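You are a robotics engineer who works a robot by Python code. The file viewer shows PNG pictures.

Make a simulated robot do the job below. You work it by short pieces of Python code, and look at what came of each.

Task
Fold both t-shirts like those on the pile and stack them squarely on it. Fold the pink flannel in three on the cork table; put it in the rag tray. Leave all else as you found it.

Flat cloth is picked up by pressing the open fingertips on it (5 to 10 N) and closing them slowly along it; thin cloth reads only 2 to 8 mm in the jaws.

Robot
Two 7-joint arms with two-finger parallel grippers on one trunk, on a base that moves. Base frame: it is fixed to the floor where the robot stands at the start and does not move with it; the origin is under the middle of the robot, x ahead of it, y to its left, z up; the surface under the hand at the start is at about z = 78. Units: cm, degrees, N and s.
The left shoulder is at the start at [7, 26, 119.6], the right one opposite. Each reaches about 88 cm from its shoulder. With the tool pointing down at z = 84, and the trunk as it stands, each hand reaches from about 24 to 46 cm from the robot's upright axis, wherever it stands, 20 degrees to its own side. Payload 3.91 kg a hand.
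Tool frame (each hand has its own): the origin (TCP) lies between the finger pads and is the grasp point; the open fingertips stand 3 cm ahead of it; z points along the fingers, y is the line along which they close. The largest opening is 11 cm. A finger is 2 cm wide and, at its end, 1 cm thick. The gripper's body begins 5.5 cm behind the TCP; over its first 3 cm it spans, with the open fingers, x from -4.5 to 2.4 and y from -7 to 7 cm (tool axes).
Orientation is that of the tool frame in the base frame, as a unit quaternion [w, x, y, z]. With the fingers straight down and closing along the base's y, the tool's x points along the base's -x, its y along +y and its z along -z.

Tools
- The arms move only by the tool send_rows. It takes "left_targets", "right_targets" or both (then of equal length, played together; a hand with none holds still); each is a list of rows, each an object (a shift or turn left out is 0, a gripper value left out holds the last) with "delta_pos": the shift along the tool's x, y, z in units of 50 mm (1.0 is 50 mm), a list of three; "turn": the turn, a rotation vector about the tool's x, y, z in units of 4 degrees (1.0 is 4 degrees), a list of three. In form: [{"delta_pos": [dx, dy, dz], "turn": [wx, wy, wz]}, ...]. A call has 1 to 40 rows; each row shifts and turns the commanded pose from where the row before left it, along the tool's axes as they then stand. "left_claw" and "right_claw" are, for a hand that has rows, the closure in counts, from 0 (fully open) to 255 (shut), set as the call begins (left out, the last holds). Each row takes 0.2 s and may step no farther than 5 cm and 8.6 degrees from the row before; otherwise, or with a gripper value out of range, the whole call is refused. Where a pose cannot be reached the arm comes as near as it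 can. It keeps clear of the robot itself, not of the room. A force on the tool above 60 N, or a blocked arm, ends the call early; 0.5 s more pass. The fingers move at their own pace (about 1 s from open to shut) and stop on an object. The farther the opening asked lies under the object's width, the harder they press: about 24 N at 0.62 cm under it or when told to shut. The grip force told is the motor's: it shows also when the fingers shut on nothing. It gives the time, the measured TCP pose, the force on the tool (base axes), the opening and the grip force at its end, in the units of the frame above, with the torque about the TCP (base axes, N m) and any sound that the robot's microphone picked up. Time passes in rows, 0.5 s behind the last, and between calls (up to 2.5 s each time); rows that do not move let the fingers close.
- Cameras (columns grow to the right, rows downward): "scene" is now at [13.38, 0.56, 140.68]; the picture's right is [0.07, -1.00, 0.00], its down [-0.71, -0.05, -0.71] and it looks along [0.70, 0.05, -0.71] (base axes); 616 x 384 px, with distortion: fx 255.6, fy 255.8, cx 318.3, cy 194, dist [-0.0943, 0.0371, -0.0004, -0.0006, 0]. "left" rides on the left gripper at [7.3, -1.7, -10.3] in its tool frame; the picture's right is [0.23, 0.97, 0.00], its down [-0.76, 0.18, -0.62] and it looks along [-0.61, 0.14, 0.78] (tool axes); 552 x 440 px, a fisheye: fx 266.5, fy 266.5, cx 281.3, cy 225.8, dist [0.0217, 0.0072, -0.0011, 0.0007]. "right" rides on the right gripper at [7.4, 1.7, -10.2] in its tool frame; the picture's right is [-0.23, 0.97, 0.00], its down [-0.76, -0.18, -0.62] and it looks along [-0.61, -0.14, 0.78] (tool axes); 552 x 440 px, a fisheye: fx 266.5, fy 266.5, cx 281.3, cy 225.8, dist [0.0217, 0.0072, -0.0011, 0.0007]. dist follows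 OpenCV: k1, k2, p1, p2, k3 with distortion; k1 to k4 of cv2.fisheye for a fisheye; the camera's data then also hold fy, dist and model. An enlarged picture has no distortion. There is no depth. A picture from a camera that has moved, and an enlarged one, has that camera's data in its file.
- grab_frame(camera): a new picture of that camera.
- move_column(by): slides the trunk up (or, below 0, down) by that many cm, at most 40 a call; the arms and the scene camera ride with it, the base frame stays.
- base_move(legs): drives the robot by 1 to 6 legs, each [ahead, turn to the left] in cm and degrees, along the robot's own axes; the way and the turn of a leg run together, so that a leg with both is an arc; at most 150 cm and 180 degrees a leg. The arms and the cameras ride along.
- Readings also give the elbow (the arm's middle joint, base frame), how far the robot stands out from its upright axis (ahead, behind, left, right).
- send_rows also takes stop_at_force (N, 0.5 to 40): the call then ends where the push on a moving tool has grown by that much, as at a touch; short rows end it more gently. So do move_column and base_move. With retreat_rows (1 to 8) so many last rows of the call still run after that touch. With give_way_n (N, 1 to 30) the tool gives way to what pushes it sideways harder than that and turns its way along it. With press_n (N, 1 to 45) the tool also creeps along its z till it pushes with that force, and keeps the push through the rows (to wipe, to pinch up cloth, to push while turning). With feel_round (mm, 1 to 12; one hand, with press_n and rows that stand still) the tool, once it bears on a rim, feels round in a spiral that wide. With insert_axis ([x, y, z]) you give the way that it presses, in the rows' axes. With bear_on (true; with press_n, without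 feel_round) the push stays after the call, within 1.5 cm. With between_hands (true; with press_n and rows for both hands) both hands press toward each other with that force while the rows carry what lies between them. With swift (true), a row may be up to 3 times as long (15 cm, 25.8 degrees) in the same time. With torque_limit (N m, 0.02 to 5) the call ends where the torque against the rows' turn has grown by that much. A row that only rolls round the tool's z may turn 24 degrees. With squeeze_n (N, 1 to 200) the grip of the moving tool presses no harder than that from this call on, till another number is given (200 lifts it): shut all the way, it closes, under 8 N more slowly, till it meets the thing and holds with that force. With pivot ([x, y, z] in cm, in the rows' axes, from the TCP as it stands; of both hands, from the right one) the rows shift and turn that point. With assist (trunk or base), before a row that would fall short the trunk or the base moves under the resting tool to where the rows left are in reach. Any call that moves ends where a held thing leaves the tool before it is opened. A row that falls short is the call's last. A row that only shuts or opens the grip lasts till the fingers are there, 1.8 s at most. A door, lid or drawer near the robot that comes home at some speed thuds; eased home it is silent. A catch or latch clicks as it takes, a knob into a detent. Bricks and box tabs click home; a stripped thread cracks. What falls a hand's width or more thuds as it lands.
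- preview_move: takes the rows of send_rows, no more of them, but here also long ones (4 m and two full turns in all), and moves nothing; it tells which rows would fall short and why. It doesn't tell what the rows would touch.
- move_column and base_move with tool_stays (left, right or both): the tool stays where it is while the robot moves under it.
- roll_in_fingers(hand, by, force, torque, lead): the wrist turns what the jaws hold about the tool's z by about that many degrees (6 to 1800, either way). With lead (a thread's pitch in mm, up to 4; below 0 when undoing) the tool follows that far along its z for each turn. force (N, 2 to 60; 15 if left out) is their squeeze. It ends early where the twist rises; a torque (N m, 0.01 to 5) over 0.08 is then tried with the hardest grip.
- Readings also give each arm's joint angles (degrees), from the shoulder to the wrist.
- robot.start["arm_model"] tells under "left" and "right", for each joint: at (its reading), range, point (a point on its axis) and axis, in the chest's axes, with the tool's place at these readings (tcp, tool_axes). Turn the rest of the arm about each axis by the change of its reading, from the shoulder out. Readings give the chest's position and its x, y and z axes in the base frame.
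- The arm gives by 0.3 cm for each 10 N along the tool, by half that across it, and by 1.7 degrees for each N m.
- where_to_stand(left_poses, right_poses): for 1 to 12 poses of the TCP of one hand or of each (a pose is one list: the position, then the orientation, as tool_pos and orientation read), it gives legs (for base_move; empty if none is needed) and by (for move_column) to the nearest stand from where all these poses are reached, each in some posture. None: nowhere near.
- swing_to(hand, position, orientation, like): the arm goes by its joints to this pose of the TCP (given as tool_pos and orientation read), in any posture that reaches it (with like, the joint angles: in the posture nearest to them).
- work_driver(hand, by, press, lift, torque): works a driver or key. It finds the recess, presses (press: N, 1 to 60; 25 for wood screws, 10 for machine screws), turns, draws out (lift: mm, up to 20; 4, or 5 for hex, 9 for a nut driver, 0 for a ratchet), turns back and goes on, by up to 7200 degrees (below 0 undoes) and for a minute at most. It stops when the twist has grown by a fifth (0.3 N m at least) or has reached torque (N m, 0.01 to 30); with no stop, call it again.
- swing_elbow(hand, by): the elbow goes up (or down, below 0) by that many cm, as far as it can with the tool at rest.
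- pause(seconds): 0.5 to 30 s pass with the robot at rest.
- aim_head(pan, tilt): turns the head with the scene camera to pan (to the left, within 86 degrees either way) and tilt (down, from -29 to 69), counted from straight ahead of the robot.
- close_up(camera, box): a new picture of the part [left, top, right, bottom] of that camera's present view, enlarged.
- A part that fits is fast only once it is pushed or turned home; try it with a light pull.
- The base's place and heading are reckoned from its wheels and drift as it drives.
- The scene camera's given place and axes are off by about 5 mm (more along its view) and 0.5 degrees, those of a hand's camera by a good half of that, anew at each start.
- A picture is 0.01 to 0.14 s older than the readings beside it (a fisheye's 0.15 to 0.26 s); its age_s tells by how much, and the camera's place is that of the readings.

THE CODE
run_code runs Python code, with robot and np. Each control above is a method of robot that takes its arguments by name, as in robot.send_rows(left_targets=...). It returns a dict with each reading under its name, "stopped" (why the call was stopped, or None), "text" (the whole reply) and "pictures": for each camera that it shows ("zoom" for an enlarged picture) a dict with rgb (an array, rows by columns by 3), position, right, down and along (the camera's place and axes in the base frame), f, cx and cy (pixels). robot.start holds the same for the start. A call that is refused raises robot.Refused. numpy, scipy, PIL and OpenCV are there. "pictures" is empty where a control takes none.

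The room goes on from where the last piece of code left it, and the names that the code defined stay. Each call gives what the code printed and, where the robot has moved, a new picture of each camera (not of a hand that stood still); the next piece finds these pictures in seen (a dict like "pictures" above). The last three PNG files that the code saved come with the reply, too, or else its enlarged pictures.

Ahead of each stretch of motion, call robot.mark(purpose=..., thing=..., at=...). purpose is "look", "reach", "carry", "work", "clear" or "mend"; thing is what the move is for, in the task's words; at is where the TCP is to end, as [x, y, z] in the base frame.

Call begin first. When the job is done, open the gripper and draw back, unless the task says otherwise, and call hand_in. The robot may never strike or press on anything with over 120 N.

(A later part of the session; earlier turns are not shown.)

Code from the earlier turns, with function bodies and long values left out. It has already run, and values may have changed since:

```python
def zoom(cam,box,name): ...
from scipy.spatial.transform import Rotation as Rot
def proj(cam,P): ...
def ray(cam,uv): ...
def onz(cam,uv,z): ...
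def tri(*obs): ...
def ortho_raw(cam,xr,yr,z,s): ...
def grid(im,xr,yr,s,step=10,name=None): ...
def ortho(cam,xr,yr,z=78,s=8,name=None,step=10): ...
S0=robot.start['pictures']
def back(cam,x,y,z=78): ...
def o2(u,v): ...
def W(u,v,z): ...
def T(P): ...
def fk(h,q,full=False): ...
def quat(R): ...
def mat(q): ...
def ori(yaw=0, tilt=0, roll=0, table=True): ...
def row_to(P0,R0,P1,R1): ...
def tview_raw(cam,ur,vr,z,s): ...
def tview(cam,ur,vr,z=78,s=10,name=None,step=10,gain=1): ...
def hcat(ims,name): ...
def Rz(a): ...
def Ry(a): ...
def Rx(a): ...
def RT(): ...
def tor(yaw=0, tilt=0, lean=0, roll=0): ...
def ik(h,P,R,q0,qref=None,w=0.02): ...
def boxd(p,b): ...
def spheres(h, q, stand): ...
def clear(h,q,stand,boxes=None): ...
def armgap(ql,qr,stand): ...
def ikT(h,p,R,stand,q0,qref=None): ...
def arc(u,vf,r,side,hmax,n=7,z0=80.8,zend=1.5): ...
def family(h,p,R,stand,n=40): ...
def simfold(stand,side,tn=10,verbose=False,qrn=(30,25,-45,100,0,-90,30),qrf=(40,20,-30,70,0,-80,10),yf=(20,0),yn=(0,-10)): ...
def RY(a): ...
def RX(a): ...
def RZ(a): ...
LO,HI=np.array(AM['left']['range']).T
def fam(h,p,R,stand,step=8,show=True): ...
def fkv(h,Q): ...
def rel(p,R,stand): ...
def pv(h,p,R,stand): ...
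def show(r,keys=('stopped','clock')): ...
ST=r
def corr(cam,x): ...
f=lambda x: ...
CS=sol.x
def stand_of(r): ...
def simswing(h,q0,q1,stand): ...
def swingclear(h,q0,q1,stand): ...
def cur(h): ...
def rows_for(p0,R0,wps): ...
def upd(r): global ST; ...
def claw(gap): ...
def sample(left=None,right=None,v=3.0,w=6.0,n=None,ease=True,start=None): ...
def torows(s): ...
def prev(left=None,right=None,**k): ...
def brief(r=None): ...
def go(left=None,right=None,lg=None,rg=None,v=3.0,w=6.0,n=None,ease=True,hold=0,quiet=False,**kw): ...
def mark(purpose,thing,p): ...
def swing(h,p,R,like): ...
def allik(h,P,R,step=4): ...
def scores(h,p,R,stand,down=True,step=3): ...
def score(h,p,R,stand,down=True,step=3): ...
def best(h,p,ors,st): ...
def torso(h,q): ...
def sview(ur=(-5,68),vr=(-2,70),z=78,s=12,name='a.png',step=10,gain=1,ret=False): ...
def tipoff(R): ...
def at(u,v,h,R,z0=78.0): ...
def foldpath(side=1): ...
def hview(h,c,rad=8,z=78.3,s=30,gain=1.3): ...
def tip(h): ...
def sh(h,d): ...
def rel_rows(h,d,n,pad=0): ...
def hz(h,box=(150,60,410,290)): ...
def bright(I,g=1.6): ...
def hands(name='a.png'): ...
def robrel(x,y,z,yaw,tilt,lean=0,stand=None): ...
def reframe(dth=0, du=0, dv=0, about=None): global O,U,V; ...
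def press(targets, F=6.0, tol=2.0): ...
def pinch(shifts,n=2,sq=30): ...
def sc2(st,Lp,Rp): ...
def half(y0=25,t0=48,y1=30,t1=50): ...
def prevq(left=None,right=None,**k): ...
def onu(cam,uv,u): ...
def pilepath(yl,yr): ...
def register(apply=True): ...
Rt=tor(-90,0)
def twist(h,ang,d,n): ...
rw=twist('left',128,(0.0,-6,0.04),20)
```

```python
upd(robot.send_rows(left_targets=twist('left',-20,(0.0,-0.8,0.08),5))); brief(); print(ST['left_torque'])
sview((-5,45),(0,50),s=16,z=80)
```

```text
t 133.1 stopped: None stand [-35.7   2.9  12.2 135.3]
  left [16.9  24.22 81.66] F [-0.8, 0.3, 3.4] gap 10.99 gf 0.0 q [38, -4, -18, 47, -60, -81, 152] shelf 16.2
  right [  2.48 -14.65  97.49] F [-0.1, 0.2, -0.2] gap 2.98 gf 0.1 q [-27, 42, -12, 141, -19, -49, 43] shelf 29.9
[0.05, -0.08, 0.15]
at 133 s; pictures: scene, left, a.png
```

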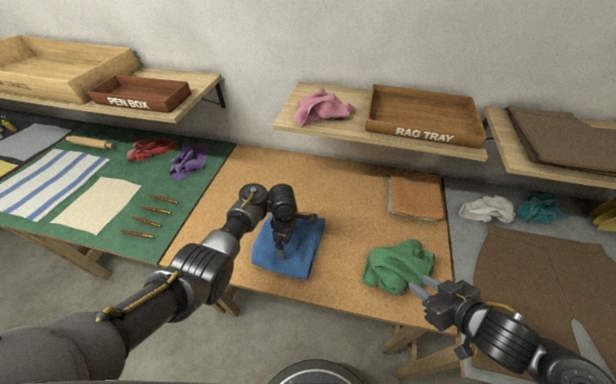

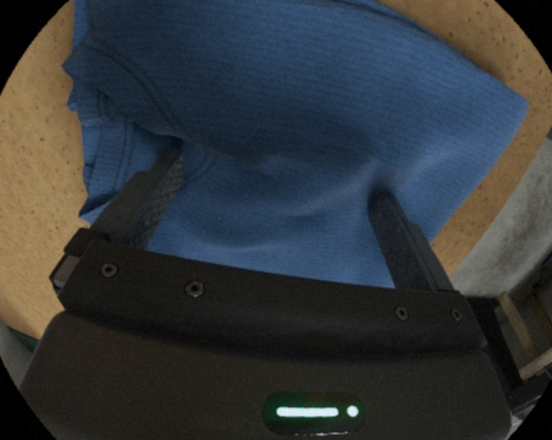

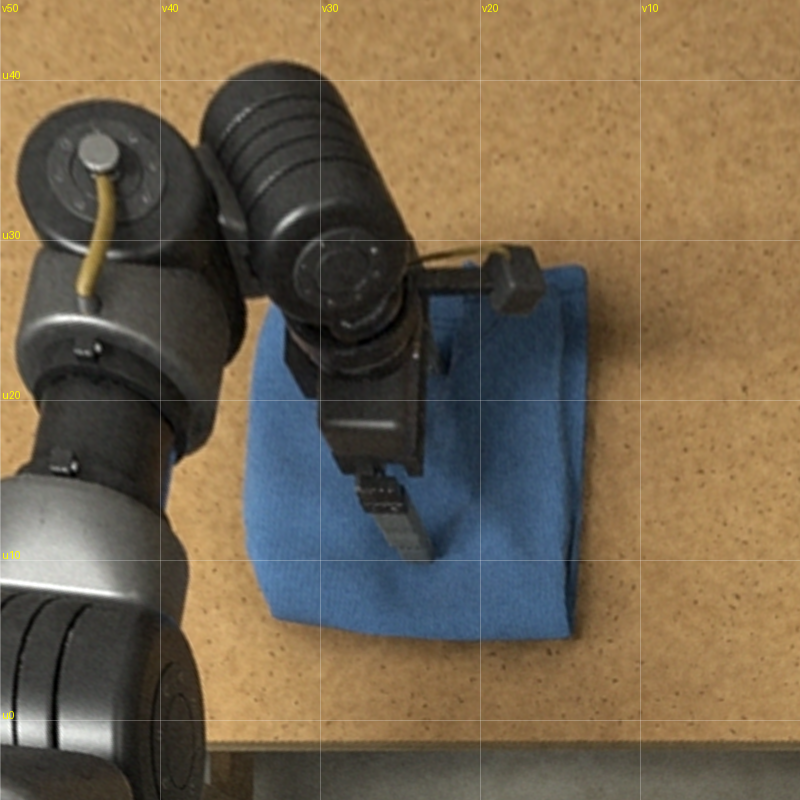

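```python
upd(robot.send_rows(left_targets=twist('left',7,(0.0,0.3,0.0),2)))
mark('reach','folded blue t-shirt, collar-end corners',(25,33,81))
p,R=cur('left')
Lp=[(p+[0,0,4.5],R),at(18,33,7,tor(50,12)),at(19,42,7,tor(0,38))]
if prev(Lp,v=3,w=8): go(Lp,v=3,w=8,lg=9)
sview((-5,45),(0,50),s=16,z=80); z1=corr(zoom('scene',[240,195,340,290],'b.png'),CS)
```

```text
16 rows: every row is in reach
t 137.7 stopped: None stand [-35.7   2.9  12.2 135.3]
  left [17.65 42.09 87.75] F [-0.2, -0.5, -0.6] gap 8.99 gf 0.1 q [30, 36, -44, 88, -33, -45, 70] shelf 24.1
  right [  2.56 -14.62  97.48] F [0.0, -0.3, -0.2] gap 2.98 gf 0.0 q [-27, 43, -12, 142, -19, -49, 44] shelf 29.8
at 138 s; pictures: scene, left, a.png, b.png
```

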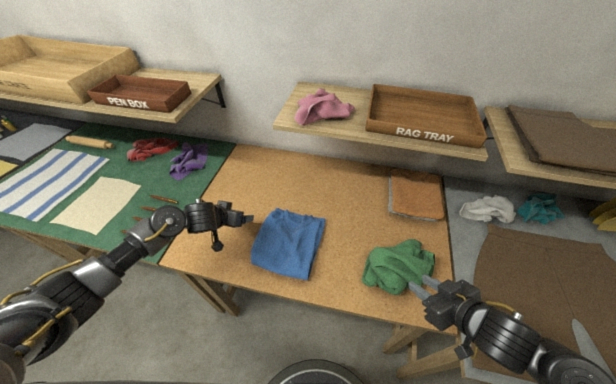

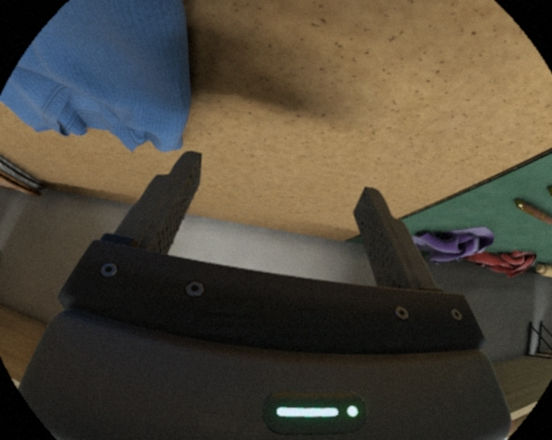

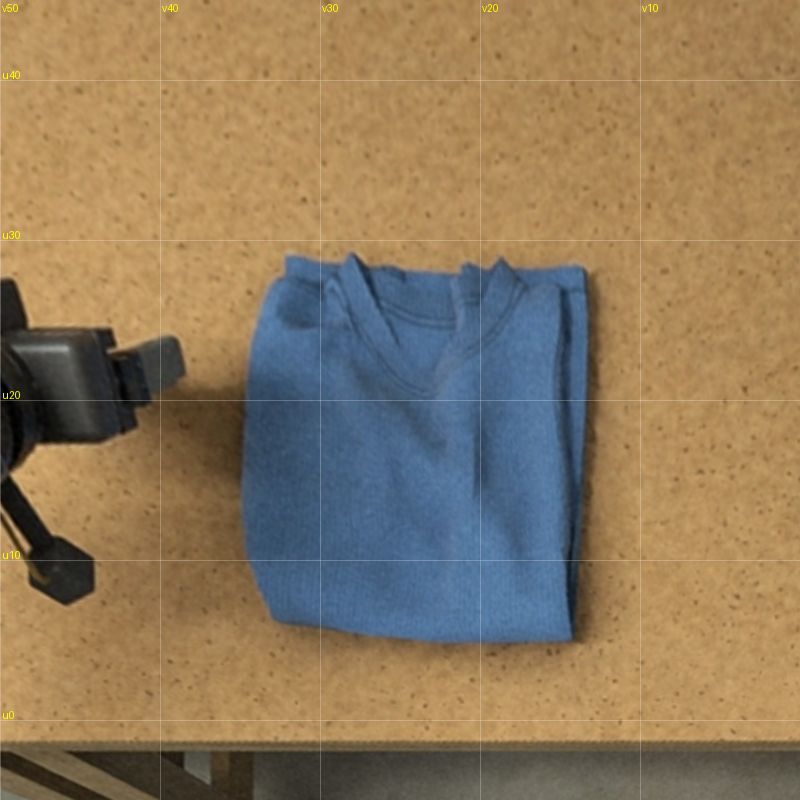

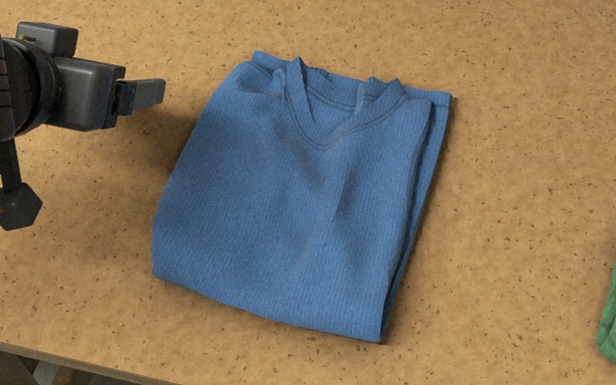

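```python
Rl=tor(-20,42,-6); Rr_=tor(20,42,6)
upd(robot.move_column(by=-9,tool_stays='left')); brief()
Lp=[at(22,37,7,tor(-10,40)),at(25,31.8,4.5,Rl)]; Rp=[at(12,6,10,tor(28,48)),at(25,15.3,4.5,Rr_)]
if prev(Lp+[at(25,31.8,0.5,Rl),at(22,30.5,15,tor(-20,55)),at(18,30.5,28,tor(-25,75))],Rp+[at(25,15.3,0.5,Rr_),at(22,16.5,15,tor(20,55)),at(18,16.5,28,tor(22,75))],v=4):
    go(Lp,Rp,v=3.5,lg=4.6,rg=4.8)
    hcat([hview('left',(24,32),z=79.3),hview('right',(24,15),z=79.3)],'a.png')
```

```text
t 139.7 stopped: None stand [-35.7   2.9  12.2 126.2]
  left [17.68 42.07 87.8 ] F [-0.3, -0.2, -0.5] gap 8.99 gf 0.1 q [36, 38, -38, 99, -58, -50, 90] shelf 24.0
  right [  2.59 -14.61  88.49] F [0.1, 0.0, 0.2] gap 2.98 gf 0.1 q [-26, 43, -12, 142, -20, -49, 44] shelf 32.8
21 rows: right hand would fall short: row 5, 6, 7, 10 (row 5: the arm would meet the robot's body; short by 3.4 cm and 1.0 degrees; another posture of the arm reaches the last pose; with assist the robot looks for a place from which the rows are in reach)
at 140 s; pictures: scene, right
```

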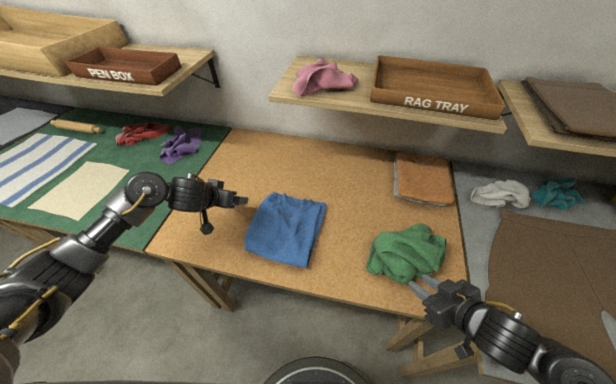

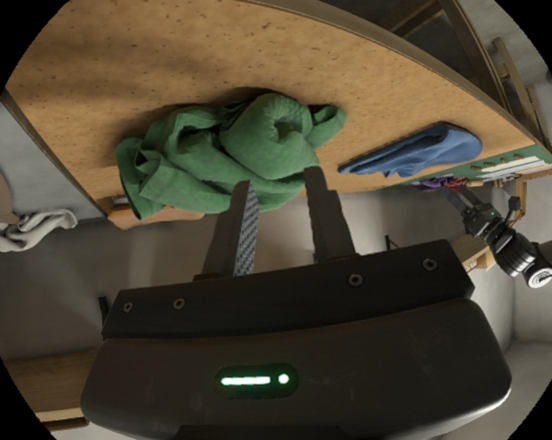

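```python
tailL=[at(25,31.8,0.5,Rl),at(22,30.5,15,tor(-20,55)),at(18,30.5,28,tor(-22,75))]
for via in [at(17,-6,14,tor(30,45)),at(17,-6,14,tor(45,50)),at(20,0,13,tor(20,40))]:
  for y in (20,28):
    Rr_=tor(y,42,6)
    Rp=[via,at(25,15.3,4.5,Rr_)]; tailR=[at(25,15.3,0.5,Rr_),at(22,16.5,15,tor(y+2,55)),at(18,16.5,28,tor(y+4,75))]
    print(via[0],y,prevq(Lp+tailL,Rp+tailR,v=4)[:150])
```

```text
[15.65 -6.78 94.69] 20 every row is in reach
[15.65 -6.78 94.69] 28 every row is in reach
[15.74 -7.26 94.54] 20 every row is in reach
[15.74 -7.26 94.54] 28 every row is in reach
[18.76 -0.45 93.81] 20 every row is in reach
[18.76 -0.45 93.81] 28 every row is in reach
at 140 s; pictures: scene
```

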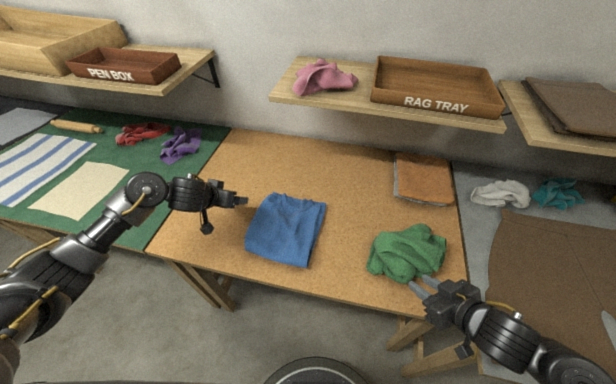

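```python
Rr_=tor(20,42,6)
Rp=[at(16,-6,14,tor(32,46)),at(25,15.3,4.5,Rr_)]
go(Lp,Rp,v=3.5,lg=4.6,rg=4.8)
hcat([hview('left',(24,32),z=79.3),hview('right',(24,15),z=79.3)],'a.png')
```

```text
t 143.5 stopped: None stand [-35.7   2.9  12.2 126.3]
  left [23.73 32.52 85.11] F [-0.4, -0.4, -0.6] gap 4.61 gf 0.1 q [40, 28, -43, 82, -48, -32, 67] shelf 21.1
  right [23.69 14.46 85.24] F [0.0, -0.1, 0.2] gap 4.78 gf 0.1 q [53, 14, -76, 87, -36, -62, 110] shelf 18.0
at 144 s; pictures: scene, right, left, a.png
```

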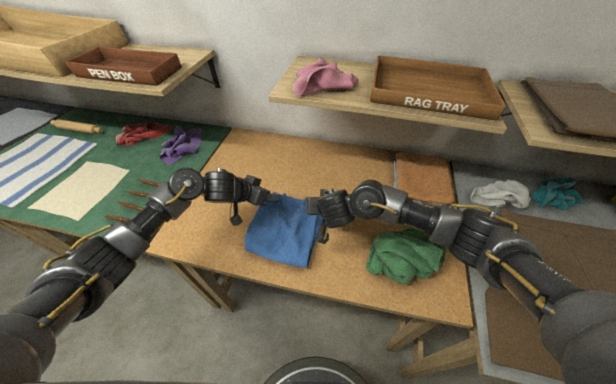

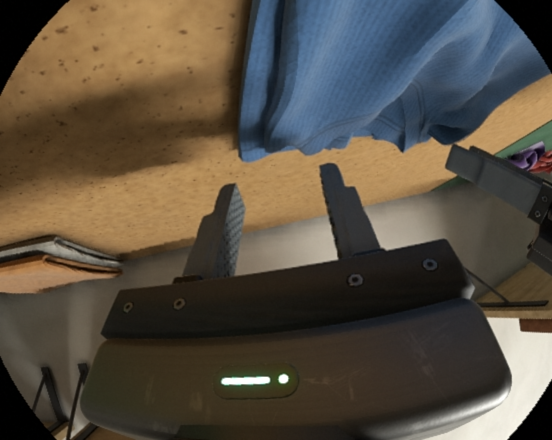

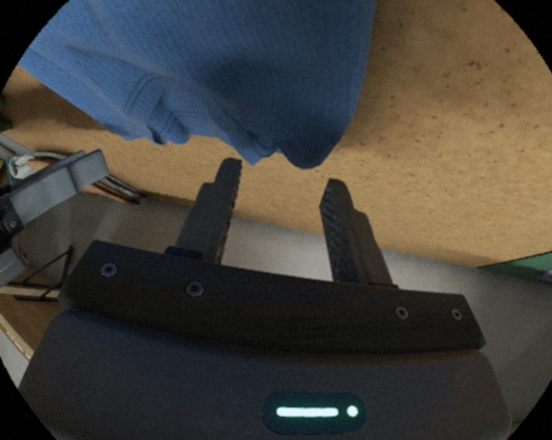

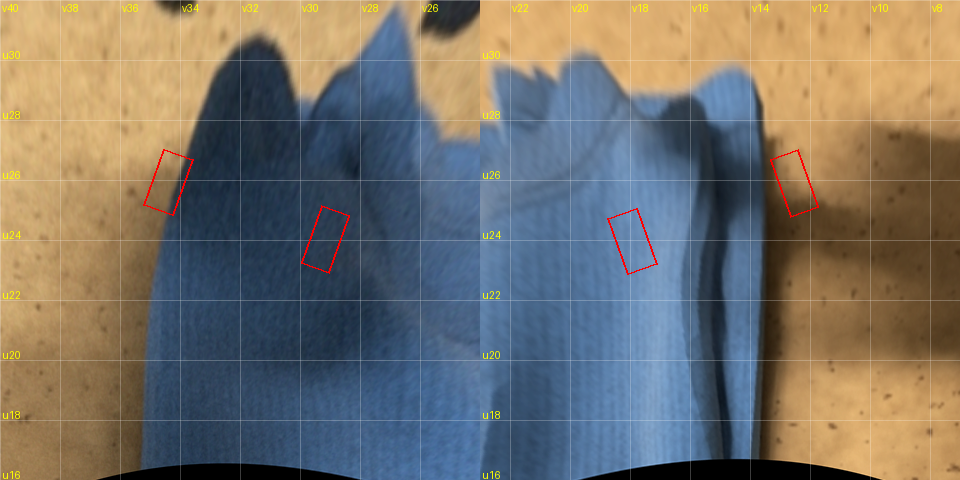

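```python
press({'left':(25.2,32.1,78.5,Rl),'right':(25.2,15.4,78.5,Rr_)})
mark('carry','folded blue t-shirt to the pile',(56,-18,84))
pinch({'left':-cur('left')[1][:,1]*1.4,'right':cur('right')[1][:,1]*1.4},n=2)
tl,tr=tip('left'),tip('right'); print(tl,tr)
go([at(tl[0]-0.7,tl[1],5,tor(-20,46))],[at(tr[0]-0.7,tr[1],5,tor(20,46))],v=2)
sview((-5,45),(0,50),s=16,z=80); hands('b.png')
```

```text
pressed {'left': ([25.2, 32.08, 78.5], [-1.0, 0.2, 4.5]), 'right': ([25.18, 15.42, 78.5], [0.9, -0.1, 4.0])}
t 147.3 stopped: None stand [-35.8   2.9  12.2 126.3]
  left [23.5  31.58 81.48] F [-0.1, 0.7, 4.9] gap 0.51 gf 23.4 q [38, 26, -45, 78, -42, -31, 61] shelf 23.5
  right [23.42 15.99 81.42] F [-0.5, -0.3, 4.5] gap 0.54 gf 23.6 q [53, 11, -84, 80, -26, -58, 106] shelf 20.5
[24.73 30.83 78.73] [24.66 16.75 78.68]
t 148.7 stopped: None stand [-35.7   2.9  12.2 126.2]
  left [22.52 31.34 85.35] F [-0.6, -0.4, -0.9] gap 0.5 gf 24.3 q [36, 29, -45, 90, -40, -38, 61] shelf 21.9
  right [22.61 16.26 85.48] F [-0.1, 0.0, -0.4] gap 0.54 gf 24.0 q [54, 10, -82, 86, -32, -69, 108] shelf 20.2
at 149 s; pictures: scene, right, left, a.png, b.png
```

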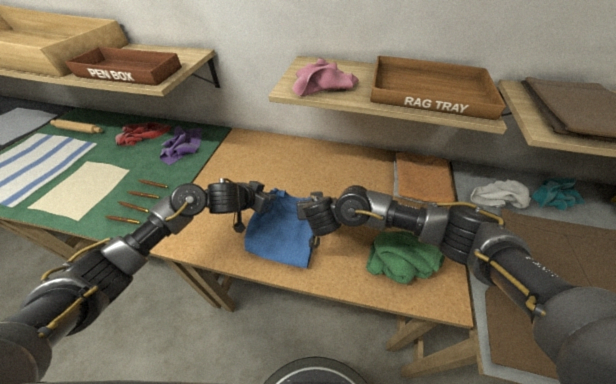

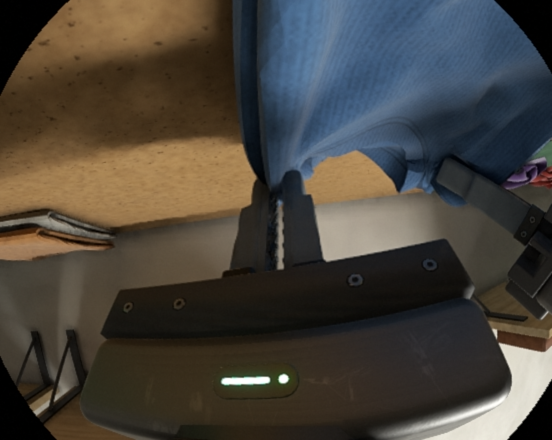

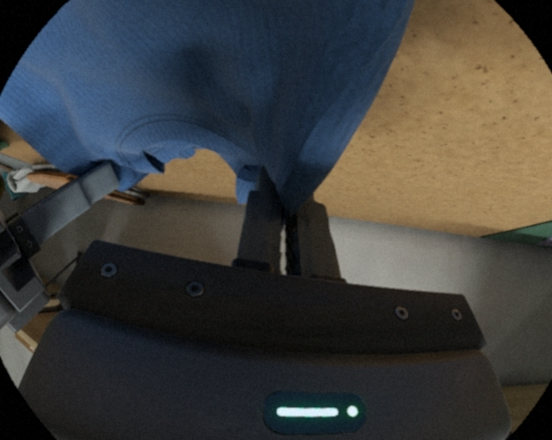

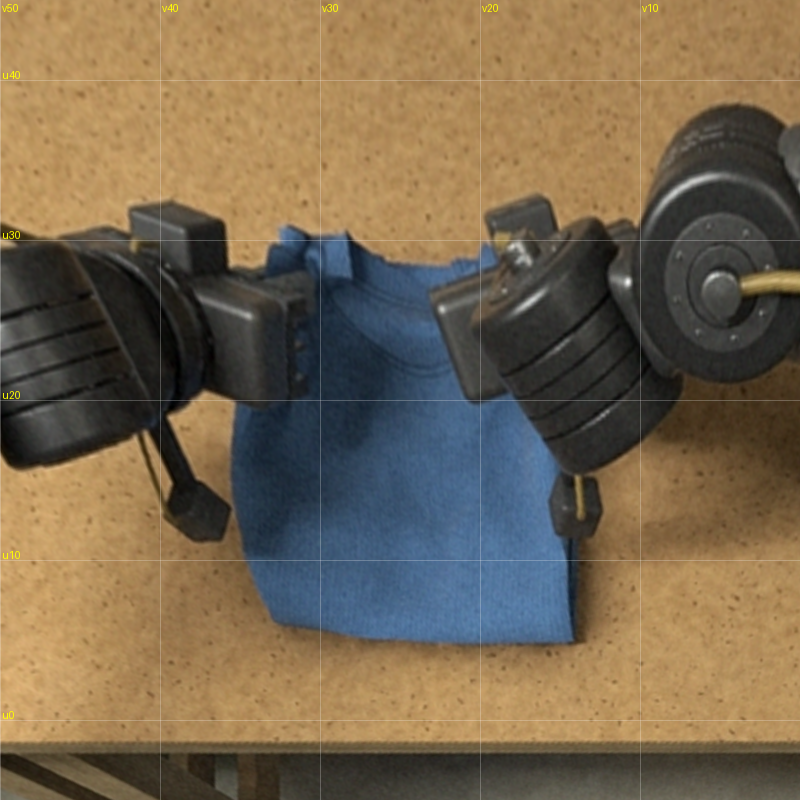

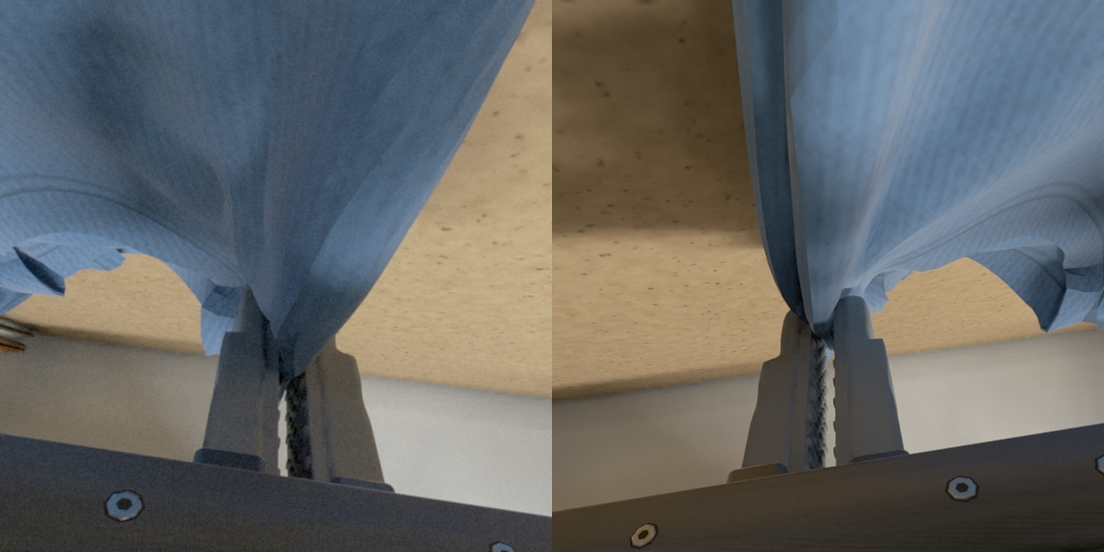

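```python
def pair(u,v,h,ang,yl,yr,tilt,half=7.25,z0=78):
    d=Rz(ang)@np.array([0,half,0])
    return at(u+d[0],v+d[1],h,tor(ang+yl,tilt),z0),at(u-d[0],v-d[1],h,tor(ang+yr,tilt),z0)
def split(ps): return [p[0] for p in ps],[p[1] for p in ps]
for s in [(-21.8,2.9,-12,126),(-20,1,-15,126),(-20,1,-15,122),(-20,2.9,-20,122),(-21,-2,-12,122)]:
    print(s,sc2(s,*split([pair(25,-16,31,-5,-28,18,75),pair(33,-18.2,23.5,0,-32,12,72),pair(45,-18.2,14,0,-32,12,60),pair(56.4,-18.2,4.2,0,-32,12,50)])))
st=stand_of(ST); print(st)
```

```text
(-21.8, 2.9, -12, 126) [(7, -20, None), (15, 20, 6), (19, 18, 5), (14, 15, 4)]
(-20, 1, -15, 126) [(0, -20, None), (10, 18, 6), (19, 18, 5), (21, 16, 4)]
(-20, 1, -15, 122) [(-20, -20, None), (14, 15, 6), (19, 18, 5), (23, 19, 4)]
(-20, 2.9, -20, 122) [(-20, -20, None), (-20, 20, None), (19, 18, 5), (26, 12, 4)]
(-21, -2, -12, 122) [(-20, -20, None), (14, 13, 6), (19, 18, 5), (23, 20, 4)]
(np.float64(-35.69353654254155), np.float64(2.928566545315669), np.float64(12.1691141830174), np.float64(126.24))
at 149 s; pictures: none, as the robot has not moved
```

```python
for s in [(-21.8,2.9,-12,126),(-22.5,2.9,-14,127)]:
  for u,h in ((27,30),(29,30),(29,28)):
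    print(s,u,h,sc2(s,*split([pair(u,-14,h,-6,-26,22,t) for t in (70,80,90)])))
# height of green heap
pz=robot.close_up(camera='scene',box=[350,205,465,300])['pictures']['zoom']
print(T(tri((S0['right'],(283,158)),(S0['scene'],(398,257)))[0]))
```

```text
(-21.8, 2.9, -12, 126) 27 30 [(8, 2, 6), (2, 3, 7), (-20, 6, None)]
(-21.8, 2.9, -12, 126) 29 30 [(10, 5, 6), (2, 6, 7), (-20, 9, 7)]
(-21.8, 2.9, -12, 126) 29 28 [(-20, 7, None), (-20, 8, None), (15, -20, None)]
(-22.5, 2.9, -14, 127) 27 30 [(7, 5, 6), (3, 6, 7), (-20, 9, None)]
(-22.5, 2.9, -14, 127) 29 30 [(10, 9, 6), (-20, 10, None), (13, -20, None)]
(-22.5, 2.9, -14, 127) 29 28 [(-20, 10, 6), (2, -20, None), (16, 15, 7)]
[ 9.99 -9.23 90.88]
at 149 s; pictures: 302_zoom.png
```

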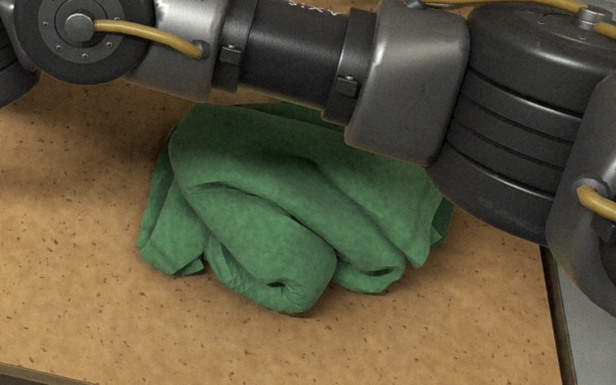

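```python
def asif(wps,fut):
    s=stand_of(ST); M=Rz(s[2]-fut[2]); out=[]
    for p,R in wps: out.append((M@(p-[fut[0],fut[1],fut[3]])+[s[0],s[1],s[3]],M@R))
    return out
fut=(-22,2.9,-12,126.2)
lift=[pair(19,23.5,15,0,-20,22,58),pair(15.5,20,27.5,4,-22,26,74)]
lay=[pair(30.5,-12,27,-8,-26,20,74),pair(33.5,-18.2,23,0,-32,12,72),pair(45,-18.2,13.5,0,-32,12,60),pair(56.4,-18.2,4.2,0,-32,12,50)]
L1,R1=split(lift); L2,R2=split(lay)
print(prevq(L1+asif(L2,fut),R1+asif(R2,fut),v=4))
s=stand_of(ST)
for x in lift[-1]: print(Rz(fut[2]-s[2])@(x[0]-[s[0],s[1],0])+[fut[0],fut[1],0])
```

```text
right hand would fall short: row 10, 11, 12, 13, 14, 15, 16, 17, 18, 19, 20, 21 (row 10: joint 5, 7 at its end (1 is at the shoulder); short by 3.0 cm and 2.0 degrees; another posture of the arm reaches the last pose; with assist the robot looks for a place from which the rows are in reach)
[ 32.22   6.11 107.1 ]
[ 26.55  -9.56 107.1 ]
at 149 s; pictures: scene
```

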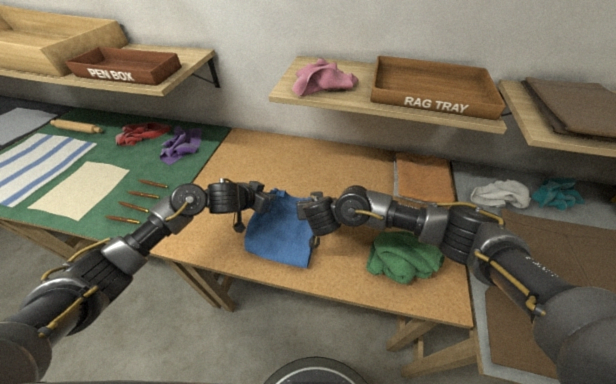

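```python
def famlist(h,p=None,R=None,st=None,k=12):
    st=st or stand_of(ST)
    if p is None: p,R=cur(h)
    m,Q=scores(h,p,R,st,down=False,step=3)
    if len(Q)==0: print('none'); return
    E=fkv(h,Q)[:,1]; o=np.argsort(Q[:,6])
    for i in o[np.linspace(0,len(o)-1,min(k,len(o))).astype(int)]: print(Q[i].round(0),'elbow',(E[i]+[0,0,st[3]]).round(0),'score',round(m[i]))
print(ST['right_elbow'],ST['left_elbow']); famlist('right'); print(); famlist('right',*R1[-1]); print(); famlist('left',*L1[-1])
```

```text
[39.9, -24.0, 104.6] [25.9, 47.1, 100.0]
[ 16. -22. -27.  84.  46. -53. -30.] elbow [ 19. -11.  94.] score -19
[ 20. -13. -39.  84.  45. -60. -15.] elbow [ 21. -15.  93.] score -9
[ 24.  -5. -49.  85.  40. -66.   3.] elbow [ 24. -20.  93.] score 4
[ 29.   1. -57.  86.  30. -69.  21.] elbow [ 27. -24.  94.] score 11
[ 34.   5. -63.  87.  16. -72.  42.] elbow [ 30. -27.  96.] score 15
[ 39.   8. -68.  88.   2. -73.  60.] elbow [ 32. -29.  98.] score 17
[ 45.  10. -73.  87. -14. -72.  81.] elbow [ 34. -30. 100.] score 19
[ 52.  10. -80.  86. -29. -70. 103.] elbow [ 37. -30. 104.] score 19
[ 60.   9. -88.  85. -39. -66. 121.] elbow [ 40. -29. 107.] score 19
[  68.    6. -100.   84.  -45.  -61.  139.] elbow [ 42. -27. 112.] score 18
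[  76.    2. -113.   84.  -46.  -54.  154.] elbow [ 44. -24. 116.] score 16
[  86.   -6. -131.   85.  -44.  -46.  172.] elbow [ 44. -20. 122.] score 0

none

[  95.   38. -146.  135.   59.  -52.   60.] elbow [ 38.  48. 127.] score 1
[ 64.  51. -95. 135.  18. -53.  63.] elbow [ 30.  54. 115.] score 9
[ 34.  44. -47. 135. -17. -53.  66.] elbow [ 25.  51. 104.] score 9
[ 20.  22. -10. 135. -58. -52.  69.] elbow [22. 39. 94.] score 9
[ 20.   8.   5. 135. -80. -51.  71.] elbow [22. 31. 92.] score 4
at 149 s; pictures: none, as the robot has not moved
```

```python
def omap(h,u,v,hh,st,yaws,tilts):
    print(h,(u,v,hh),'rows=tilt',tilts,'cols=yaw',yaws)
    for t in tilts: print('  ',t,[round(score(h,*at(u,v,hh,tor(y,t)),st,step=2)[0]) for y in yaws])
s=stand_of(ST)
omap('right',16,12.8,27.5,s,(20,30,40,50,60),(60,70,80,90))
omap('right',22,14,27.5,s,(20,30,40,50,60),(60,70,80,90))
omap('left',22,28,27.5,s,(-30,-20,-10,0),(60,70,80,90))
```

```text
right (16, 12.8, 27.5) rows=tilt (60, 70, 80, 90) cols=yaw (20, 30, 40, 50, 60)
   60 [8, 13, -5, -2, 16]
   70 [10, 13, 10, -20, 15]
   80 [5, 5, 12, 13, 16]
   90 [6, 15, 16, 17, 20]
right (22, 14, 27.5) rows=tilt (60, 70, 80, 90) cols=yaw (20, 30, 40, 50, 60)
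   60 [18, 21, 7, 26, 29]
   70 [21, 23, 22, 24, 27]
   80 [6, 19, 23, 24, 27]
   90 [12, 22, 26, 28, 30]
left (22, 28, 27.5) rows=tilt (60, 70, 80, 90) cols=yaw (-30, -20, -10, 0)
   60 [29, 25, 23, 22]
   70 [28, 24, 21, 20]
   80 [29, 24, 22, 22]
   90 [31, 27, 25, 24]
at 149 s; pictures: none, as the robot has not moved
```

```python
upd(robot.swing_elbow(hand='right',by=-7)); brief(); print(ST['right_elbow'])
lift=[pair(20,23.5,15,0,-20,25,58),pair(17,19,27,5,-22,28,74)]
lay=[pair(30.5,-12,26.5,-8,-26,24,74),pair(33.5,-18.2,23,0,-32,14,72),pair(45,-18.2,13.5,0,-32,12,60),pair(56.4,-18.2,4.2,0,-32,12,50)]
L1,R1=split(lift); L2,R2=split(lay)
print(prevq(L1+asif(L2,fut),R1+asif(R2,fut),v=4))
for x in lift[-1]: print(Rz(fut[2]-s[2])@(x[0]-[s[0],s[1],0])+[fut[0],fut[1],0])
```

```text
t 150.3 stopped: None stand [-35.7   2.9  12.2 126.3]
  left [22.54 31.36 85.31] F [-0.5, -0.5, -0.6] gap 0.5 gf 24.1 q [36, 29, -45, 90, -39, -38, 61] shelf 22.0
  right [22.58 16.26 85.42] F [-0.2, 0.2, -0.4] gap 0.54 gf 23.8 q [39, 8, -68, 88, 1, -72, 62] shelf 21.2
[33.8, -23.6, 97.8]
every row is in reach
[ 33.03   4.59 106.6 ]
[ 27.64 -11.27 106.6 ]
at 150 s; pictures: scene
```

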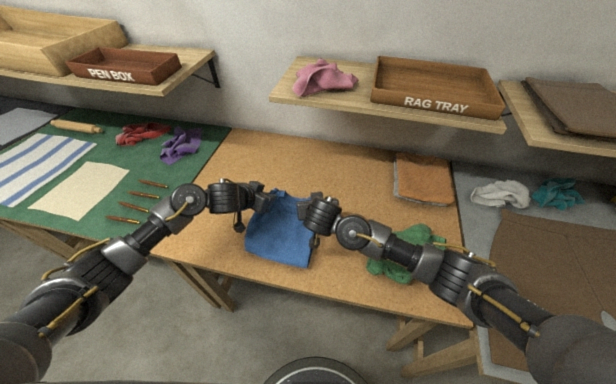

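```python
lift=[pair(20.5,23.5,15,1,-20,25,58),pair(16.5,19,27,9,-22,28,74)]
L1,R1=split(lift)
if prev(L1+asif(L2,fut),R1+asif(R2,fut),v=4):
    go(L1,R1,v=2.8)
    zoom('scene',[200,150,420,330],'a.png'); hands('b.png')
```

```text
20 rows: every row is in reach
t 153.0 stopped: None stand [-35.7   2.9  12.2 126.2]
  left [ 12.75  26.8  106.56] F [-0.6, -1.2, -0.8] gap 0.5 gf 23.8 q [23, 31, -34, 135, -19, -61, 53] shelf 23.4
  right [ 15.41  10.21 106.63] F [-0.3, 0.2, -0.4] gap 0.54 gf 24.0 q [114, -2, -147, 131, -13, -85, 163] shelf 19.5
at 154 s; pictures: scene, right, left, a.png, b.png
```

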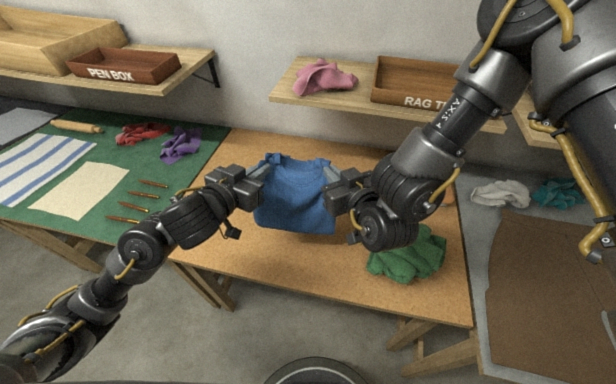

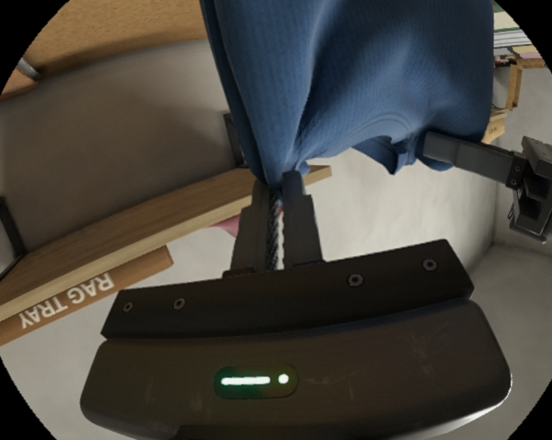

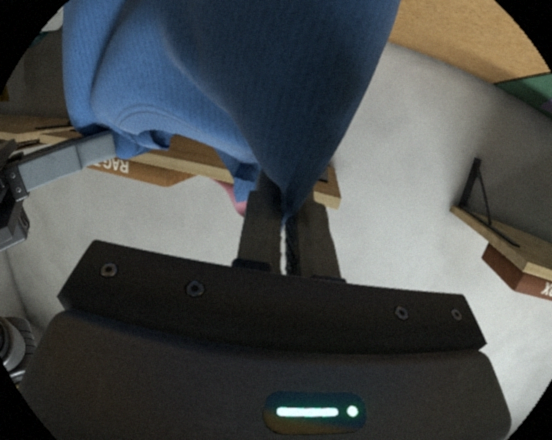

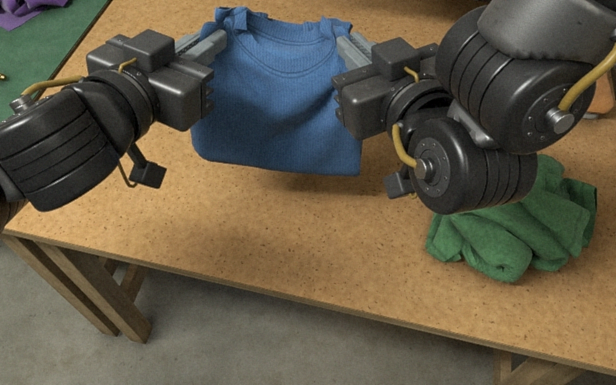

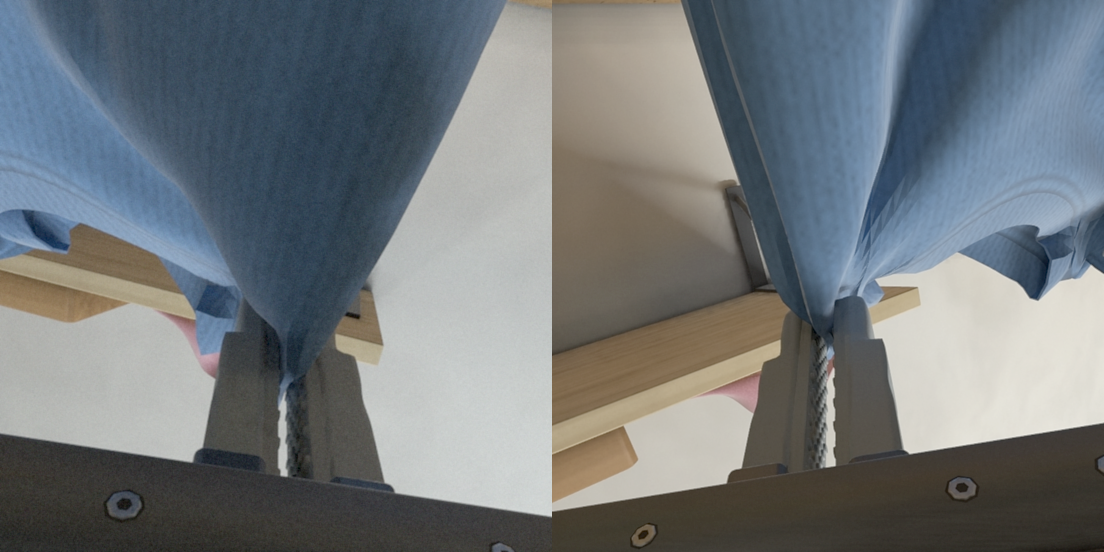

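```python
print(ST['right_elbow']); famlist('right',k=16); print()
famlist('right',*R2[0],st=fut,k=16); print(); famlist('right',*R2[1],st=fut,k=16)
```

```text
[43.9, -17.3, 139.5]
[ 24.   8. -55. 132.  52. -68. -18.] elbow [ 24. -29.  92.] score 12
[ 108.    6. -134.  131.  -31.  -85.  165.] elbow [ 44. -28. 136.] score 7

[  90.   32. -143.  134.   69.  -58.   52.] elbow [ 40. -45. 124.] score 4
[ 47.  45. -74. 133.  13. -58.  54.] elbow [ 29. -50. 107.] score 11
[ 17.  15. -12. 134. -49. -58.  57.] elbow [ 21. -35.  92.] score 10
[ 16.   3.   2. 134. -69. -58.  58.] elbow [ 20. -28.  91.] score 10

[ 21. -12.  28. 120. -83. -54.  40.] elbow [ 23. -20.  92.] score 1
[ 18.  -3.  17. 121. -71. -52.  42.] elbow [ 21. -25.  91.] score 11
[ 17.   0.  13. 121. -66. -51.  43.] elbow [ 21. -27.  91.] score 15
[ 16.   6.   7. 122. -60. -50.  45.] elbow [ 20. -30.  91.] score 19
[ 16.  15.  -3. 122. -49. -49.  48.] elbow [ 20. -35.  92.] score 22
[ 17.  18.  -7. 122. -45. -48.  49.] elbow [ 20. -37.  92.] score 22
[ 18.  23. -13. 122. -39. -48.  51.] elbow [ 21. -40.  94.] score 22
[ 21.  30. -23. 122. -30. -47.  54.] elbow [ 21. -44.  96.] score 22
[ 25.  37. -34. 123. -20. -46.  57.] elbow [ 23. -48.  99.] score 21
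[ 32.  43. -47. 123. -11. -46.  60.] elbow [ 24. -50. 103.] score 21
[ 42.  48. -62. 123.  -2. -46.  63.] elbow [ 26. -52. 107.] score 21
[ 53.  51. -79. 123.   7. -46.  66.] elbow [ 28. -53. 111.] score 21
[ 65.  51. -97. 123.  16. -46.  69.] elbow [ 31. -53. 115.] score 21
[  77.   49. -115.  123.   26.  -47.   72.] elbow [ 33. -53. 119.] score 21
[  87.   45. -131.  122.   35.  -47.   75.] elbow [ 35. -51. 123.] score 16
[  95.   38. -146.  122.   45.  -48.   79.] elbow [ 38. -48. 127.] score 1
at 154 s; pictures: none, as the robot has not moved
```

```python
def jac(h,q):
    p,r,pts,axs=fk(h,q,True); return p,r,np.r_[np.cross(axs,p-pts).T,20*axs.T]
def trace(h,q,stand,step=4,n=90,pr=6):
    P,R=fk(h,q); out=[]
    for sgn in (1,-1):
        x=np.array(q,float); last=None; br=[]
        for i in range(n):
            p,r,J=jac(h,x); nv=np.linalg.svd(J)[2][-1]
            if last is None: nv=nv*sgn*np.sign(nv[2])
            elif nv@last<0: nv=-nv
            last=nv; x=x+nv*step
            for _ in range(2):
                p,r,J=jac(h,x); x=x+np.degrees(np.linalg.pinv(J)@np.r_[P-p,20*Rot.from_matrix(R@r.T).as_rotvec()])
            if (x<LO-2).any() or (x>HI+2).any(): break
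            br.append(x.copy())
        out=br[::-1]+[np.array(q,float)]+out if sgn<0 else br
    for x in out[::pr]: print(x.round(0),'elbow z',round(fk(h,x,True)[2][3][2]+stand[3]),'torso',round(torso(h,x),1),'shelf',round(clear(h,x,stand),1))
    return out
trace('right',ST['right_joint angles'],stand_of(ST));
def emulate(h,wps,q0,stand,start,show=True):
    s=sample(**{h:wps},v=2,w=4,start={h:start})[h][1]; q=np.array(q0,float); Q=[]
    for p,R in s:
        M=Rz(stand[2]).T; P=M@(p-[stand[0],stand[1],stand[3]]); Rr=M@R
        for _ in range(3):
            pp,r,J=jac(h,q); e=np.r_[P-pp,20*Rot.from_matrix(Rr@r.T).as_rotvec()]; free=np.ones(7)
            for k in range(3):
                Jf=J*free; dq=np.degrees(Jf.T@np.linalg.solve(Jf@Jf.T+np.eye(6),e)); bad=((q+dq<LO)|(q+dq>HI))&(free>0)
                if not bad.any(): break
                free[bad]=0
            q=np.clip(q+dq,LO,HI)
        Q.append(q.copy())
    if show:
        for i in np.linspace(0,len(Q)-1,6).astype(int): print(s[i][0].round(0),Q[i].round(0),'shelf',round(clear(h,Q[i],stand),1),'torso',round(torso(h,Q[i]),1))
    return Q
print('check'); emulate('right',R1,[39,8,-68,88,1,-72,62],stand_of(ST),(np.array([22.58,16.26,85.42]),tor(20,46)));
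```

```text
[ 115.   -3. -149.  131.  -10.  -85.  163.] elbow z 140 torso 3.2 shelf 19.5
[ 109.    5. -136.  131.  -28.  -85.  165.] elbow z 137 torso 4.7 shelf 19.5
[ 101.   11. -124.  131.  -46.  -85.  167.] elbow z 132 torso 5.8 shelf 19.5
[  92.   15. -110.  131.  -63.  -85.  169.] elbow z 126 torso 6.5 shelf 16.8
[ 82.  17. -96. 131. -79. -85. 170.] elbow z 121 torso 6.7 shelf 15.1
check
[22. 16. 86.] [ 40.   9. -70.  90.   2. -73.  62.] shelf 20.9 torso 4.5
[21. 16. 90.] [ 44.  13. -77.  98.   7. -76.  63.] shelf 19.9 torso 5.2
[19. 16. 94.] [ 51.  16. -85. 106.  12. -79.  65.] shelf 19.3 torso 5.8
[18. 14. 99.] [  66.   19. -103.  116.   22.  -80.   73.] shelf 16.9 torso 6.8
[ 17.  13. 102.] [  88.   15. -130.  123.   33.  -81.   89.] shelf 15.6 torso 6.6
[ 16.  10. 107.] [ 114.   -2. -147.  131.  -15.  -85.  165.] shelf 19.4 torso 3.4
at 154 s; pictures: none, as the robot has not moved
```

```python
s=stand_of(ST)
def tofut(h,fut): p,R=cur(h); M=Rz(fut[2]-s[2]); return M@(p-[s[0],s[1],s[3]])+[fut[0],fut[1],fut[3]],M@R
print(tofut('left',fut)[0],tofut('right',fut)[0])
Q=emulate('right',R2[:1],ST['right_joint angles'],fut,tofut('right',fut))
out=trace('right',Q[-1],fut,pr=5)
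```

```text
[ 31.98   4.83 106.51] [ 27.61 -11.4  106.58]
[ 28. -12. 107.] [ 115.   -2. -147.  132.  -21.  -85.  171.] shelf 9.0 torso 3.3
[ 27. -14. 106.] [ 115.   -0. -147.  133.  -22.  -86.  171.] shelf 9.2 torso 3.7
[ 27. -16. 106.] [ 114.    2. -147.  134.  -24.  -86.  171.] shelf 9.5 torso 4.1
[ 27. -17. 106.] [ 114.    4. -147.  135.  -26.  -87.  171.] shelf 9.8 torso 4.5
[ 27. -19. 106.] [ 114.    6. -147.  136.  -28.  -87.  171.] shelf 10.0 torso 4.9
[ 27. -20. 106.] [ 113.    7. -147.  136.  -29.  -87.  171.] shelf 10.2 torso 5.1
[ 115.    5. -149.  136.  -27.  -88.  172.] elbow z 140 torso 4.7 shelf 10.2
[ 108.   14. -137.  136.  -38.  -87.  168.] elbow z 136 torso 6.3 shelf 10.2
[ 101.   21. -125.  136.  -49.  -87.  164.] elbow z 131 torso 7.5 shelf 10.2
[  92.   26. -111.  136.  -59.  -86.  161.] elbow z 126 torso 8.2 shelf 10.2
[ 82.  29. -98. 136. -69. -85. 158.] elbow z 121 torso 8.6 shelf 10.2
[ 72.  30. -84. 137. -79. -85. 155.] elbow z 116 torso 8.7 shelf 10.2
at 154 s; pictures: none, as the robot has not moved
```

```python
for fut2 in [(-35.7,2.9,-12,126.2),(-31,2.9,-12,126.2)]:
    way=[pair(29,-8,27,-10,-24,26,74),pair(31.5,-18.2,25,-3,-29,17,72)]
    La,Ra=split(way)
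    Q=emulate('right',Ra,ST['right_joint angles'],fut2,tofut('right',fut2))
    out=trace('right',Q[-1],fut2,pr=6)
    QL=emulate('left',La,ST['left_joint angles'],fut2,tofut('left',fut2))
```

```text
[ 15. -11. 107.] [ 116.   -4. -147.  129.  -20.  -82.  171.] shelf 21.0 torso 3.1
[ 20. -12. 107.] [ 116.   -4. -147.  122.  -21.  -75.  171.] shelf 16.9 torso 3.1
[ 23. -14. 107.] [ 107.   14. -146.  115.   27.  -61.  112.] shelf 13.2 torso 6.4
[ 26. -17. 106.] [ 107.   17. -147.  108.   24.  -52.  114.] shelf 10.0 torso 6.9
[ 28. -21. 106.] [ 106.   21. -147.  105.   24.  -47.  114.] shelf 7.5 torso 7.6
[ 29. -26. 105.] [ 104.   27. -147.  101.   24.  -40.  111.] shelf 6.6 torso 8.5
[ 104.   27. -147.  101.   24.  -40.  111.] elbow z 132 torso 8.5 shelf 6.6
[  96.   34. -130.  102.   16.  -38.  101.] elbow z 127 torso 9.6 shelf 6.6
[  85.   39. -112.  102.    8.  -37.   93.] elbow z 122 torso 10.1 shelf 6.6
[ 74.  41. -94. 102.   0. -36.  85.] elbow z 118 torso 10.3 shelf 6.6
[ 63.  40. -76. 102.  -7. -37.  77.] elbow z 113 torso 10.2 shelf 6.6
[ 52.  37. -58. 102. -15. -38.  68.] elbow z 108 torso 9.7 shelf 6.6
[ 42.  31. -41. 101. -23. -39.  59.] elbow z 103 torso 8.8 shelf 6.6
[ 35.  22. -25. 101. -31. -42.  49.] elbow z 99 torso 7.4 shelf 6.6
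[ 31.  11.  -9. 100. -40. -46.  38.] elbow z 96 torso 5.5 shelf 6.6
[ 29.  -1.   5. 100. -47. -51.  27.] elbow z 95 torso 3.5 shelf 6.6
[ 31. -12.  20.  99. -53. -57.  14.] elbow z 96 torso 1.0 shelf 6.6
[ 34. -23.  34.  99. -56. -63.   0.] elbow z 98 torso -1.1 shelf 6.6
[ 20.   5. 107.] [ 24.  31. -34. 133. -19. -60.  54.] shelf 15.4 torso 8.9
[ 24.   4. 107.] [ 29.  28. -34. 125. -20. -57.  54.] shelf 11.1 torso 8.5
[ 27.   2. 107.] [ 32.  25. -35. 118. -18. -56.  50.] shelf 8.1 torso 7.8
[ 29.  -1. 107.] [ 34.  21. -37. 114. -13. -57.  45.] shelf 6.9 torso 7.0
[ 29.  -4. 106.] [ 36.  16. -41. 109.  -5. -58.  38.] shelf 6.3 torso 6.1
[ 30. -10. 105.] [ 39.  10. -49. 101.   8. -58.  31.] shelf 6.2 torso 4.8
[ 20. -12. 107.] [ 115.   -3. -147.  130.  -20.  -83.  171.] shelf 16.6 torso 3.2
[ 23. -14. 107.] [ 116.   -2. -147.  124.  -22.  -77.  171.] shelf 13.4 torso 3.3
[ 25. -16. 107.] [ 116.   -2. -147.  120.  -24.  -73.  171.] shelf 11.1 torso 3.3
[ 27. -19. 106.] [ 101.   27. -140.  116.   29.  -54.   98.] shelf 8.5 torso 8.6
[ 28. -23. 105.] [ 102.   30. -142.  113.   28.  -48.  100.] shelf 6.7 torso 9.1
[ 29. -26. 105.] [ 102.   33. -144.  111.   28.  -44.  100.] shelf 6.6 torso 9.5
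[ 103.   32. -146.  111.   30.  -45.  101.] elbow z 131 torso 9.3 shelf 6.6
[  94.   39. -129.  112.   20.  -43.   94.] elbow z 126 torso 10.3 shelf 6.6
[  83.   44. -112.  112.   11.  -42.   87.] elbow z 122 torso 10.8 shelf 6.6
[ 71.  46. -94. 112.   3. -42.  81.] elbow z 117 torso 11.0 shelf 6.6
[ 59.  45. -75. 112.  -5. -42.  75.] elbow z 112 torso 10.9 shelf 6.6
[ 48.  41. -58. 112. -14. -42.  69.] elbow z 107 torso 10.4 shelf 6.6
[ 38.  35. -40. 112. -23. -43.  62.] elbow z 102 torso 9.5 shelf 6.6
[ 31.  26. -24. 111. -33. -45.  54.] elbow z 98 torso 8.1 shelf 6.6
[ 26.  14.  -9. 111. -44. -48.  46.] elbow z 95 torso 6.2 shelf 6.6
[ 25.   2.   6. 110. -55. -52.  37.] elbow z 93 torso 4.0 shelf 6.6
[ 27. -10.  20. 109. -65. -57.  28.] elbow z 94 torso 1.3 shelf 6.6
[ 31. -21.  36. 108. -75. -62.  19.] elbow z 97 torso -1.0 shelf 6.6
[ 24.   4. 107.] [ 23.  29. -33. 133. -18. -61.  52.] shelf 11.1 torso 8.6
[ 26.   3. 107.] [ 25.  27. -33. 129. -17. -61.  49.] shelf 9.4 torso 8.1
[ 28.   1. 107.] [ 26.  20. -34. 124. -10. -62.  39.] shelf 7.3 torso 6.9
[ 29.  -3. 106.] [ 28.  14. -38. 119.   1. -63.  28.] shelf 6.5 torso 5.8
[ 30.  -7. 105.] [ 30.  10. -45. 113.  15. -63.  19.] shelf 6.1 torso 4.8
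[ 30. -10. 105.] [ 33.   7. -50. 108.  23. -62.  14.] shelf 6.2 torso 4.1
at 154 s; pictures: none, as the robot has not moved
```

```python
fut2=(-35.7,2.9,-12,126.2)
if prev(asif(La,fut2),asif(Ra,fut2),v=2.5):
    upd(robot.base_move(legs=[[0,-23.8]])); register(); brief()
    if prev(La,Ra,v=2.5):
        go(La,Ra,v=2.5)
        upd(robot.swing_elbow(hand='right',by=97-ST['right_elbow'][2])); brief(); print(ST['right_elbow'],ST['left_elbow'])
zoom('scene',[200,100,440,300],'a.png');
```

```text
11 rows: right hand would fall short: row 2, 3, 4, 5, 6, 7, 8, 9, 10 (row 2: joint 3, 7 at its end (1 is at the shoulder); short by 2.7 cm and 1.0 degrees; another posture of the arm reaches the last pose; with assist the robot looks for a place from which the rows are in reach)
at 157 s; pictures: scene, a.png
```

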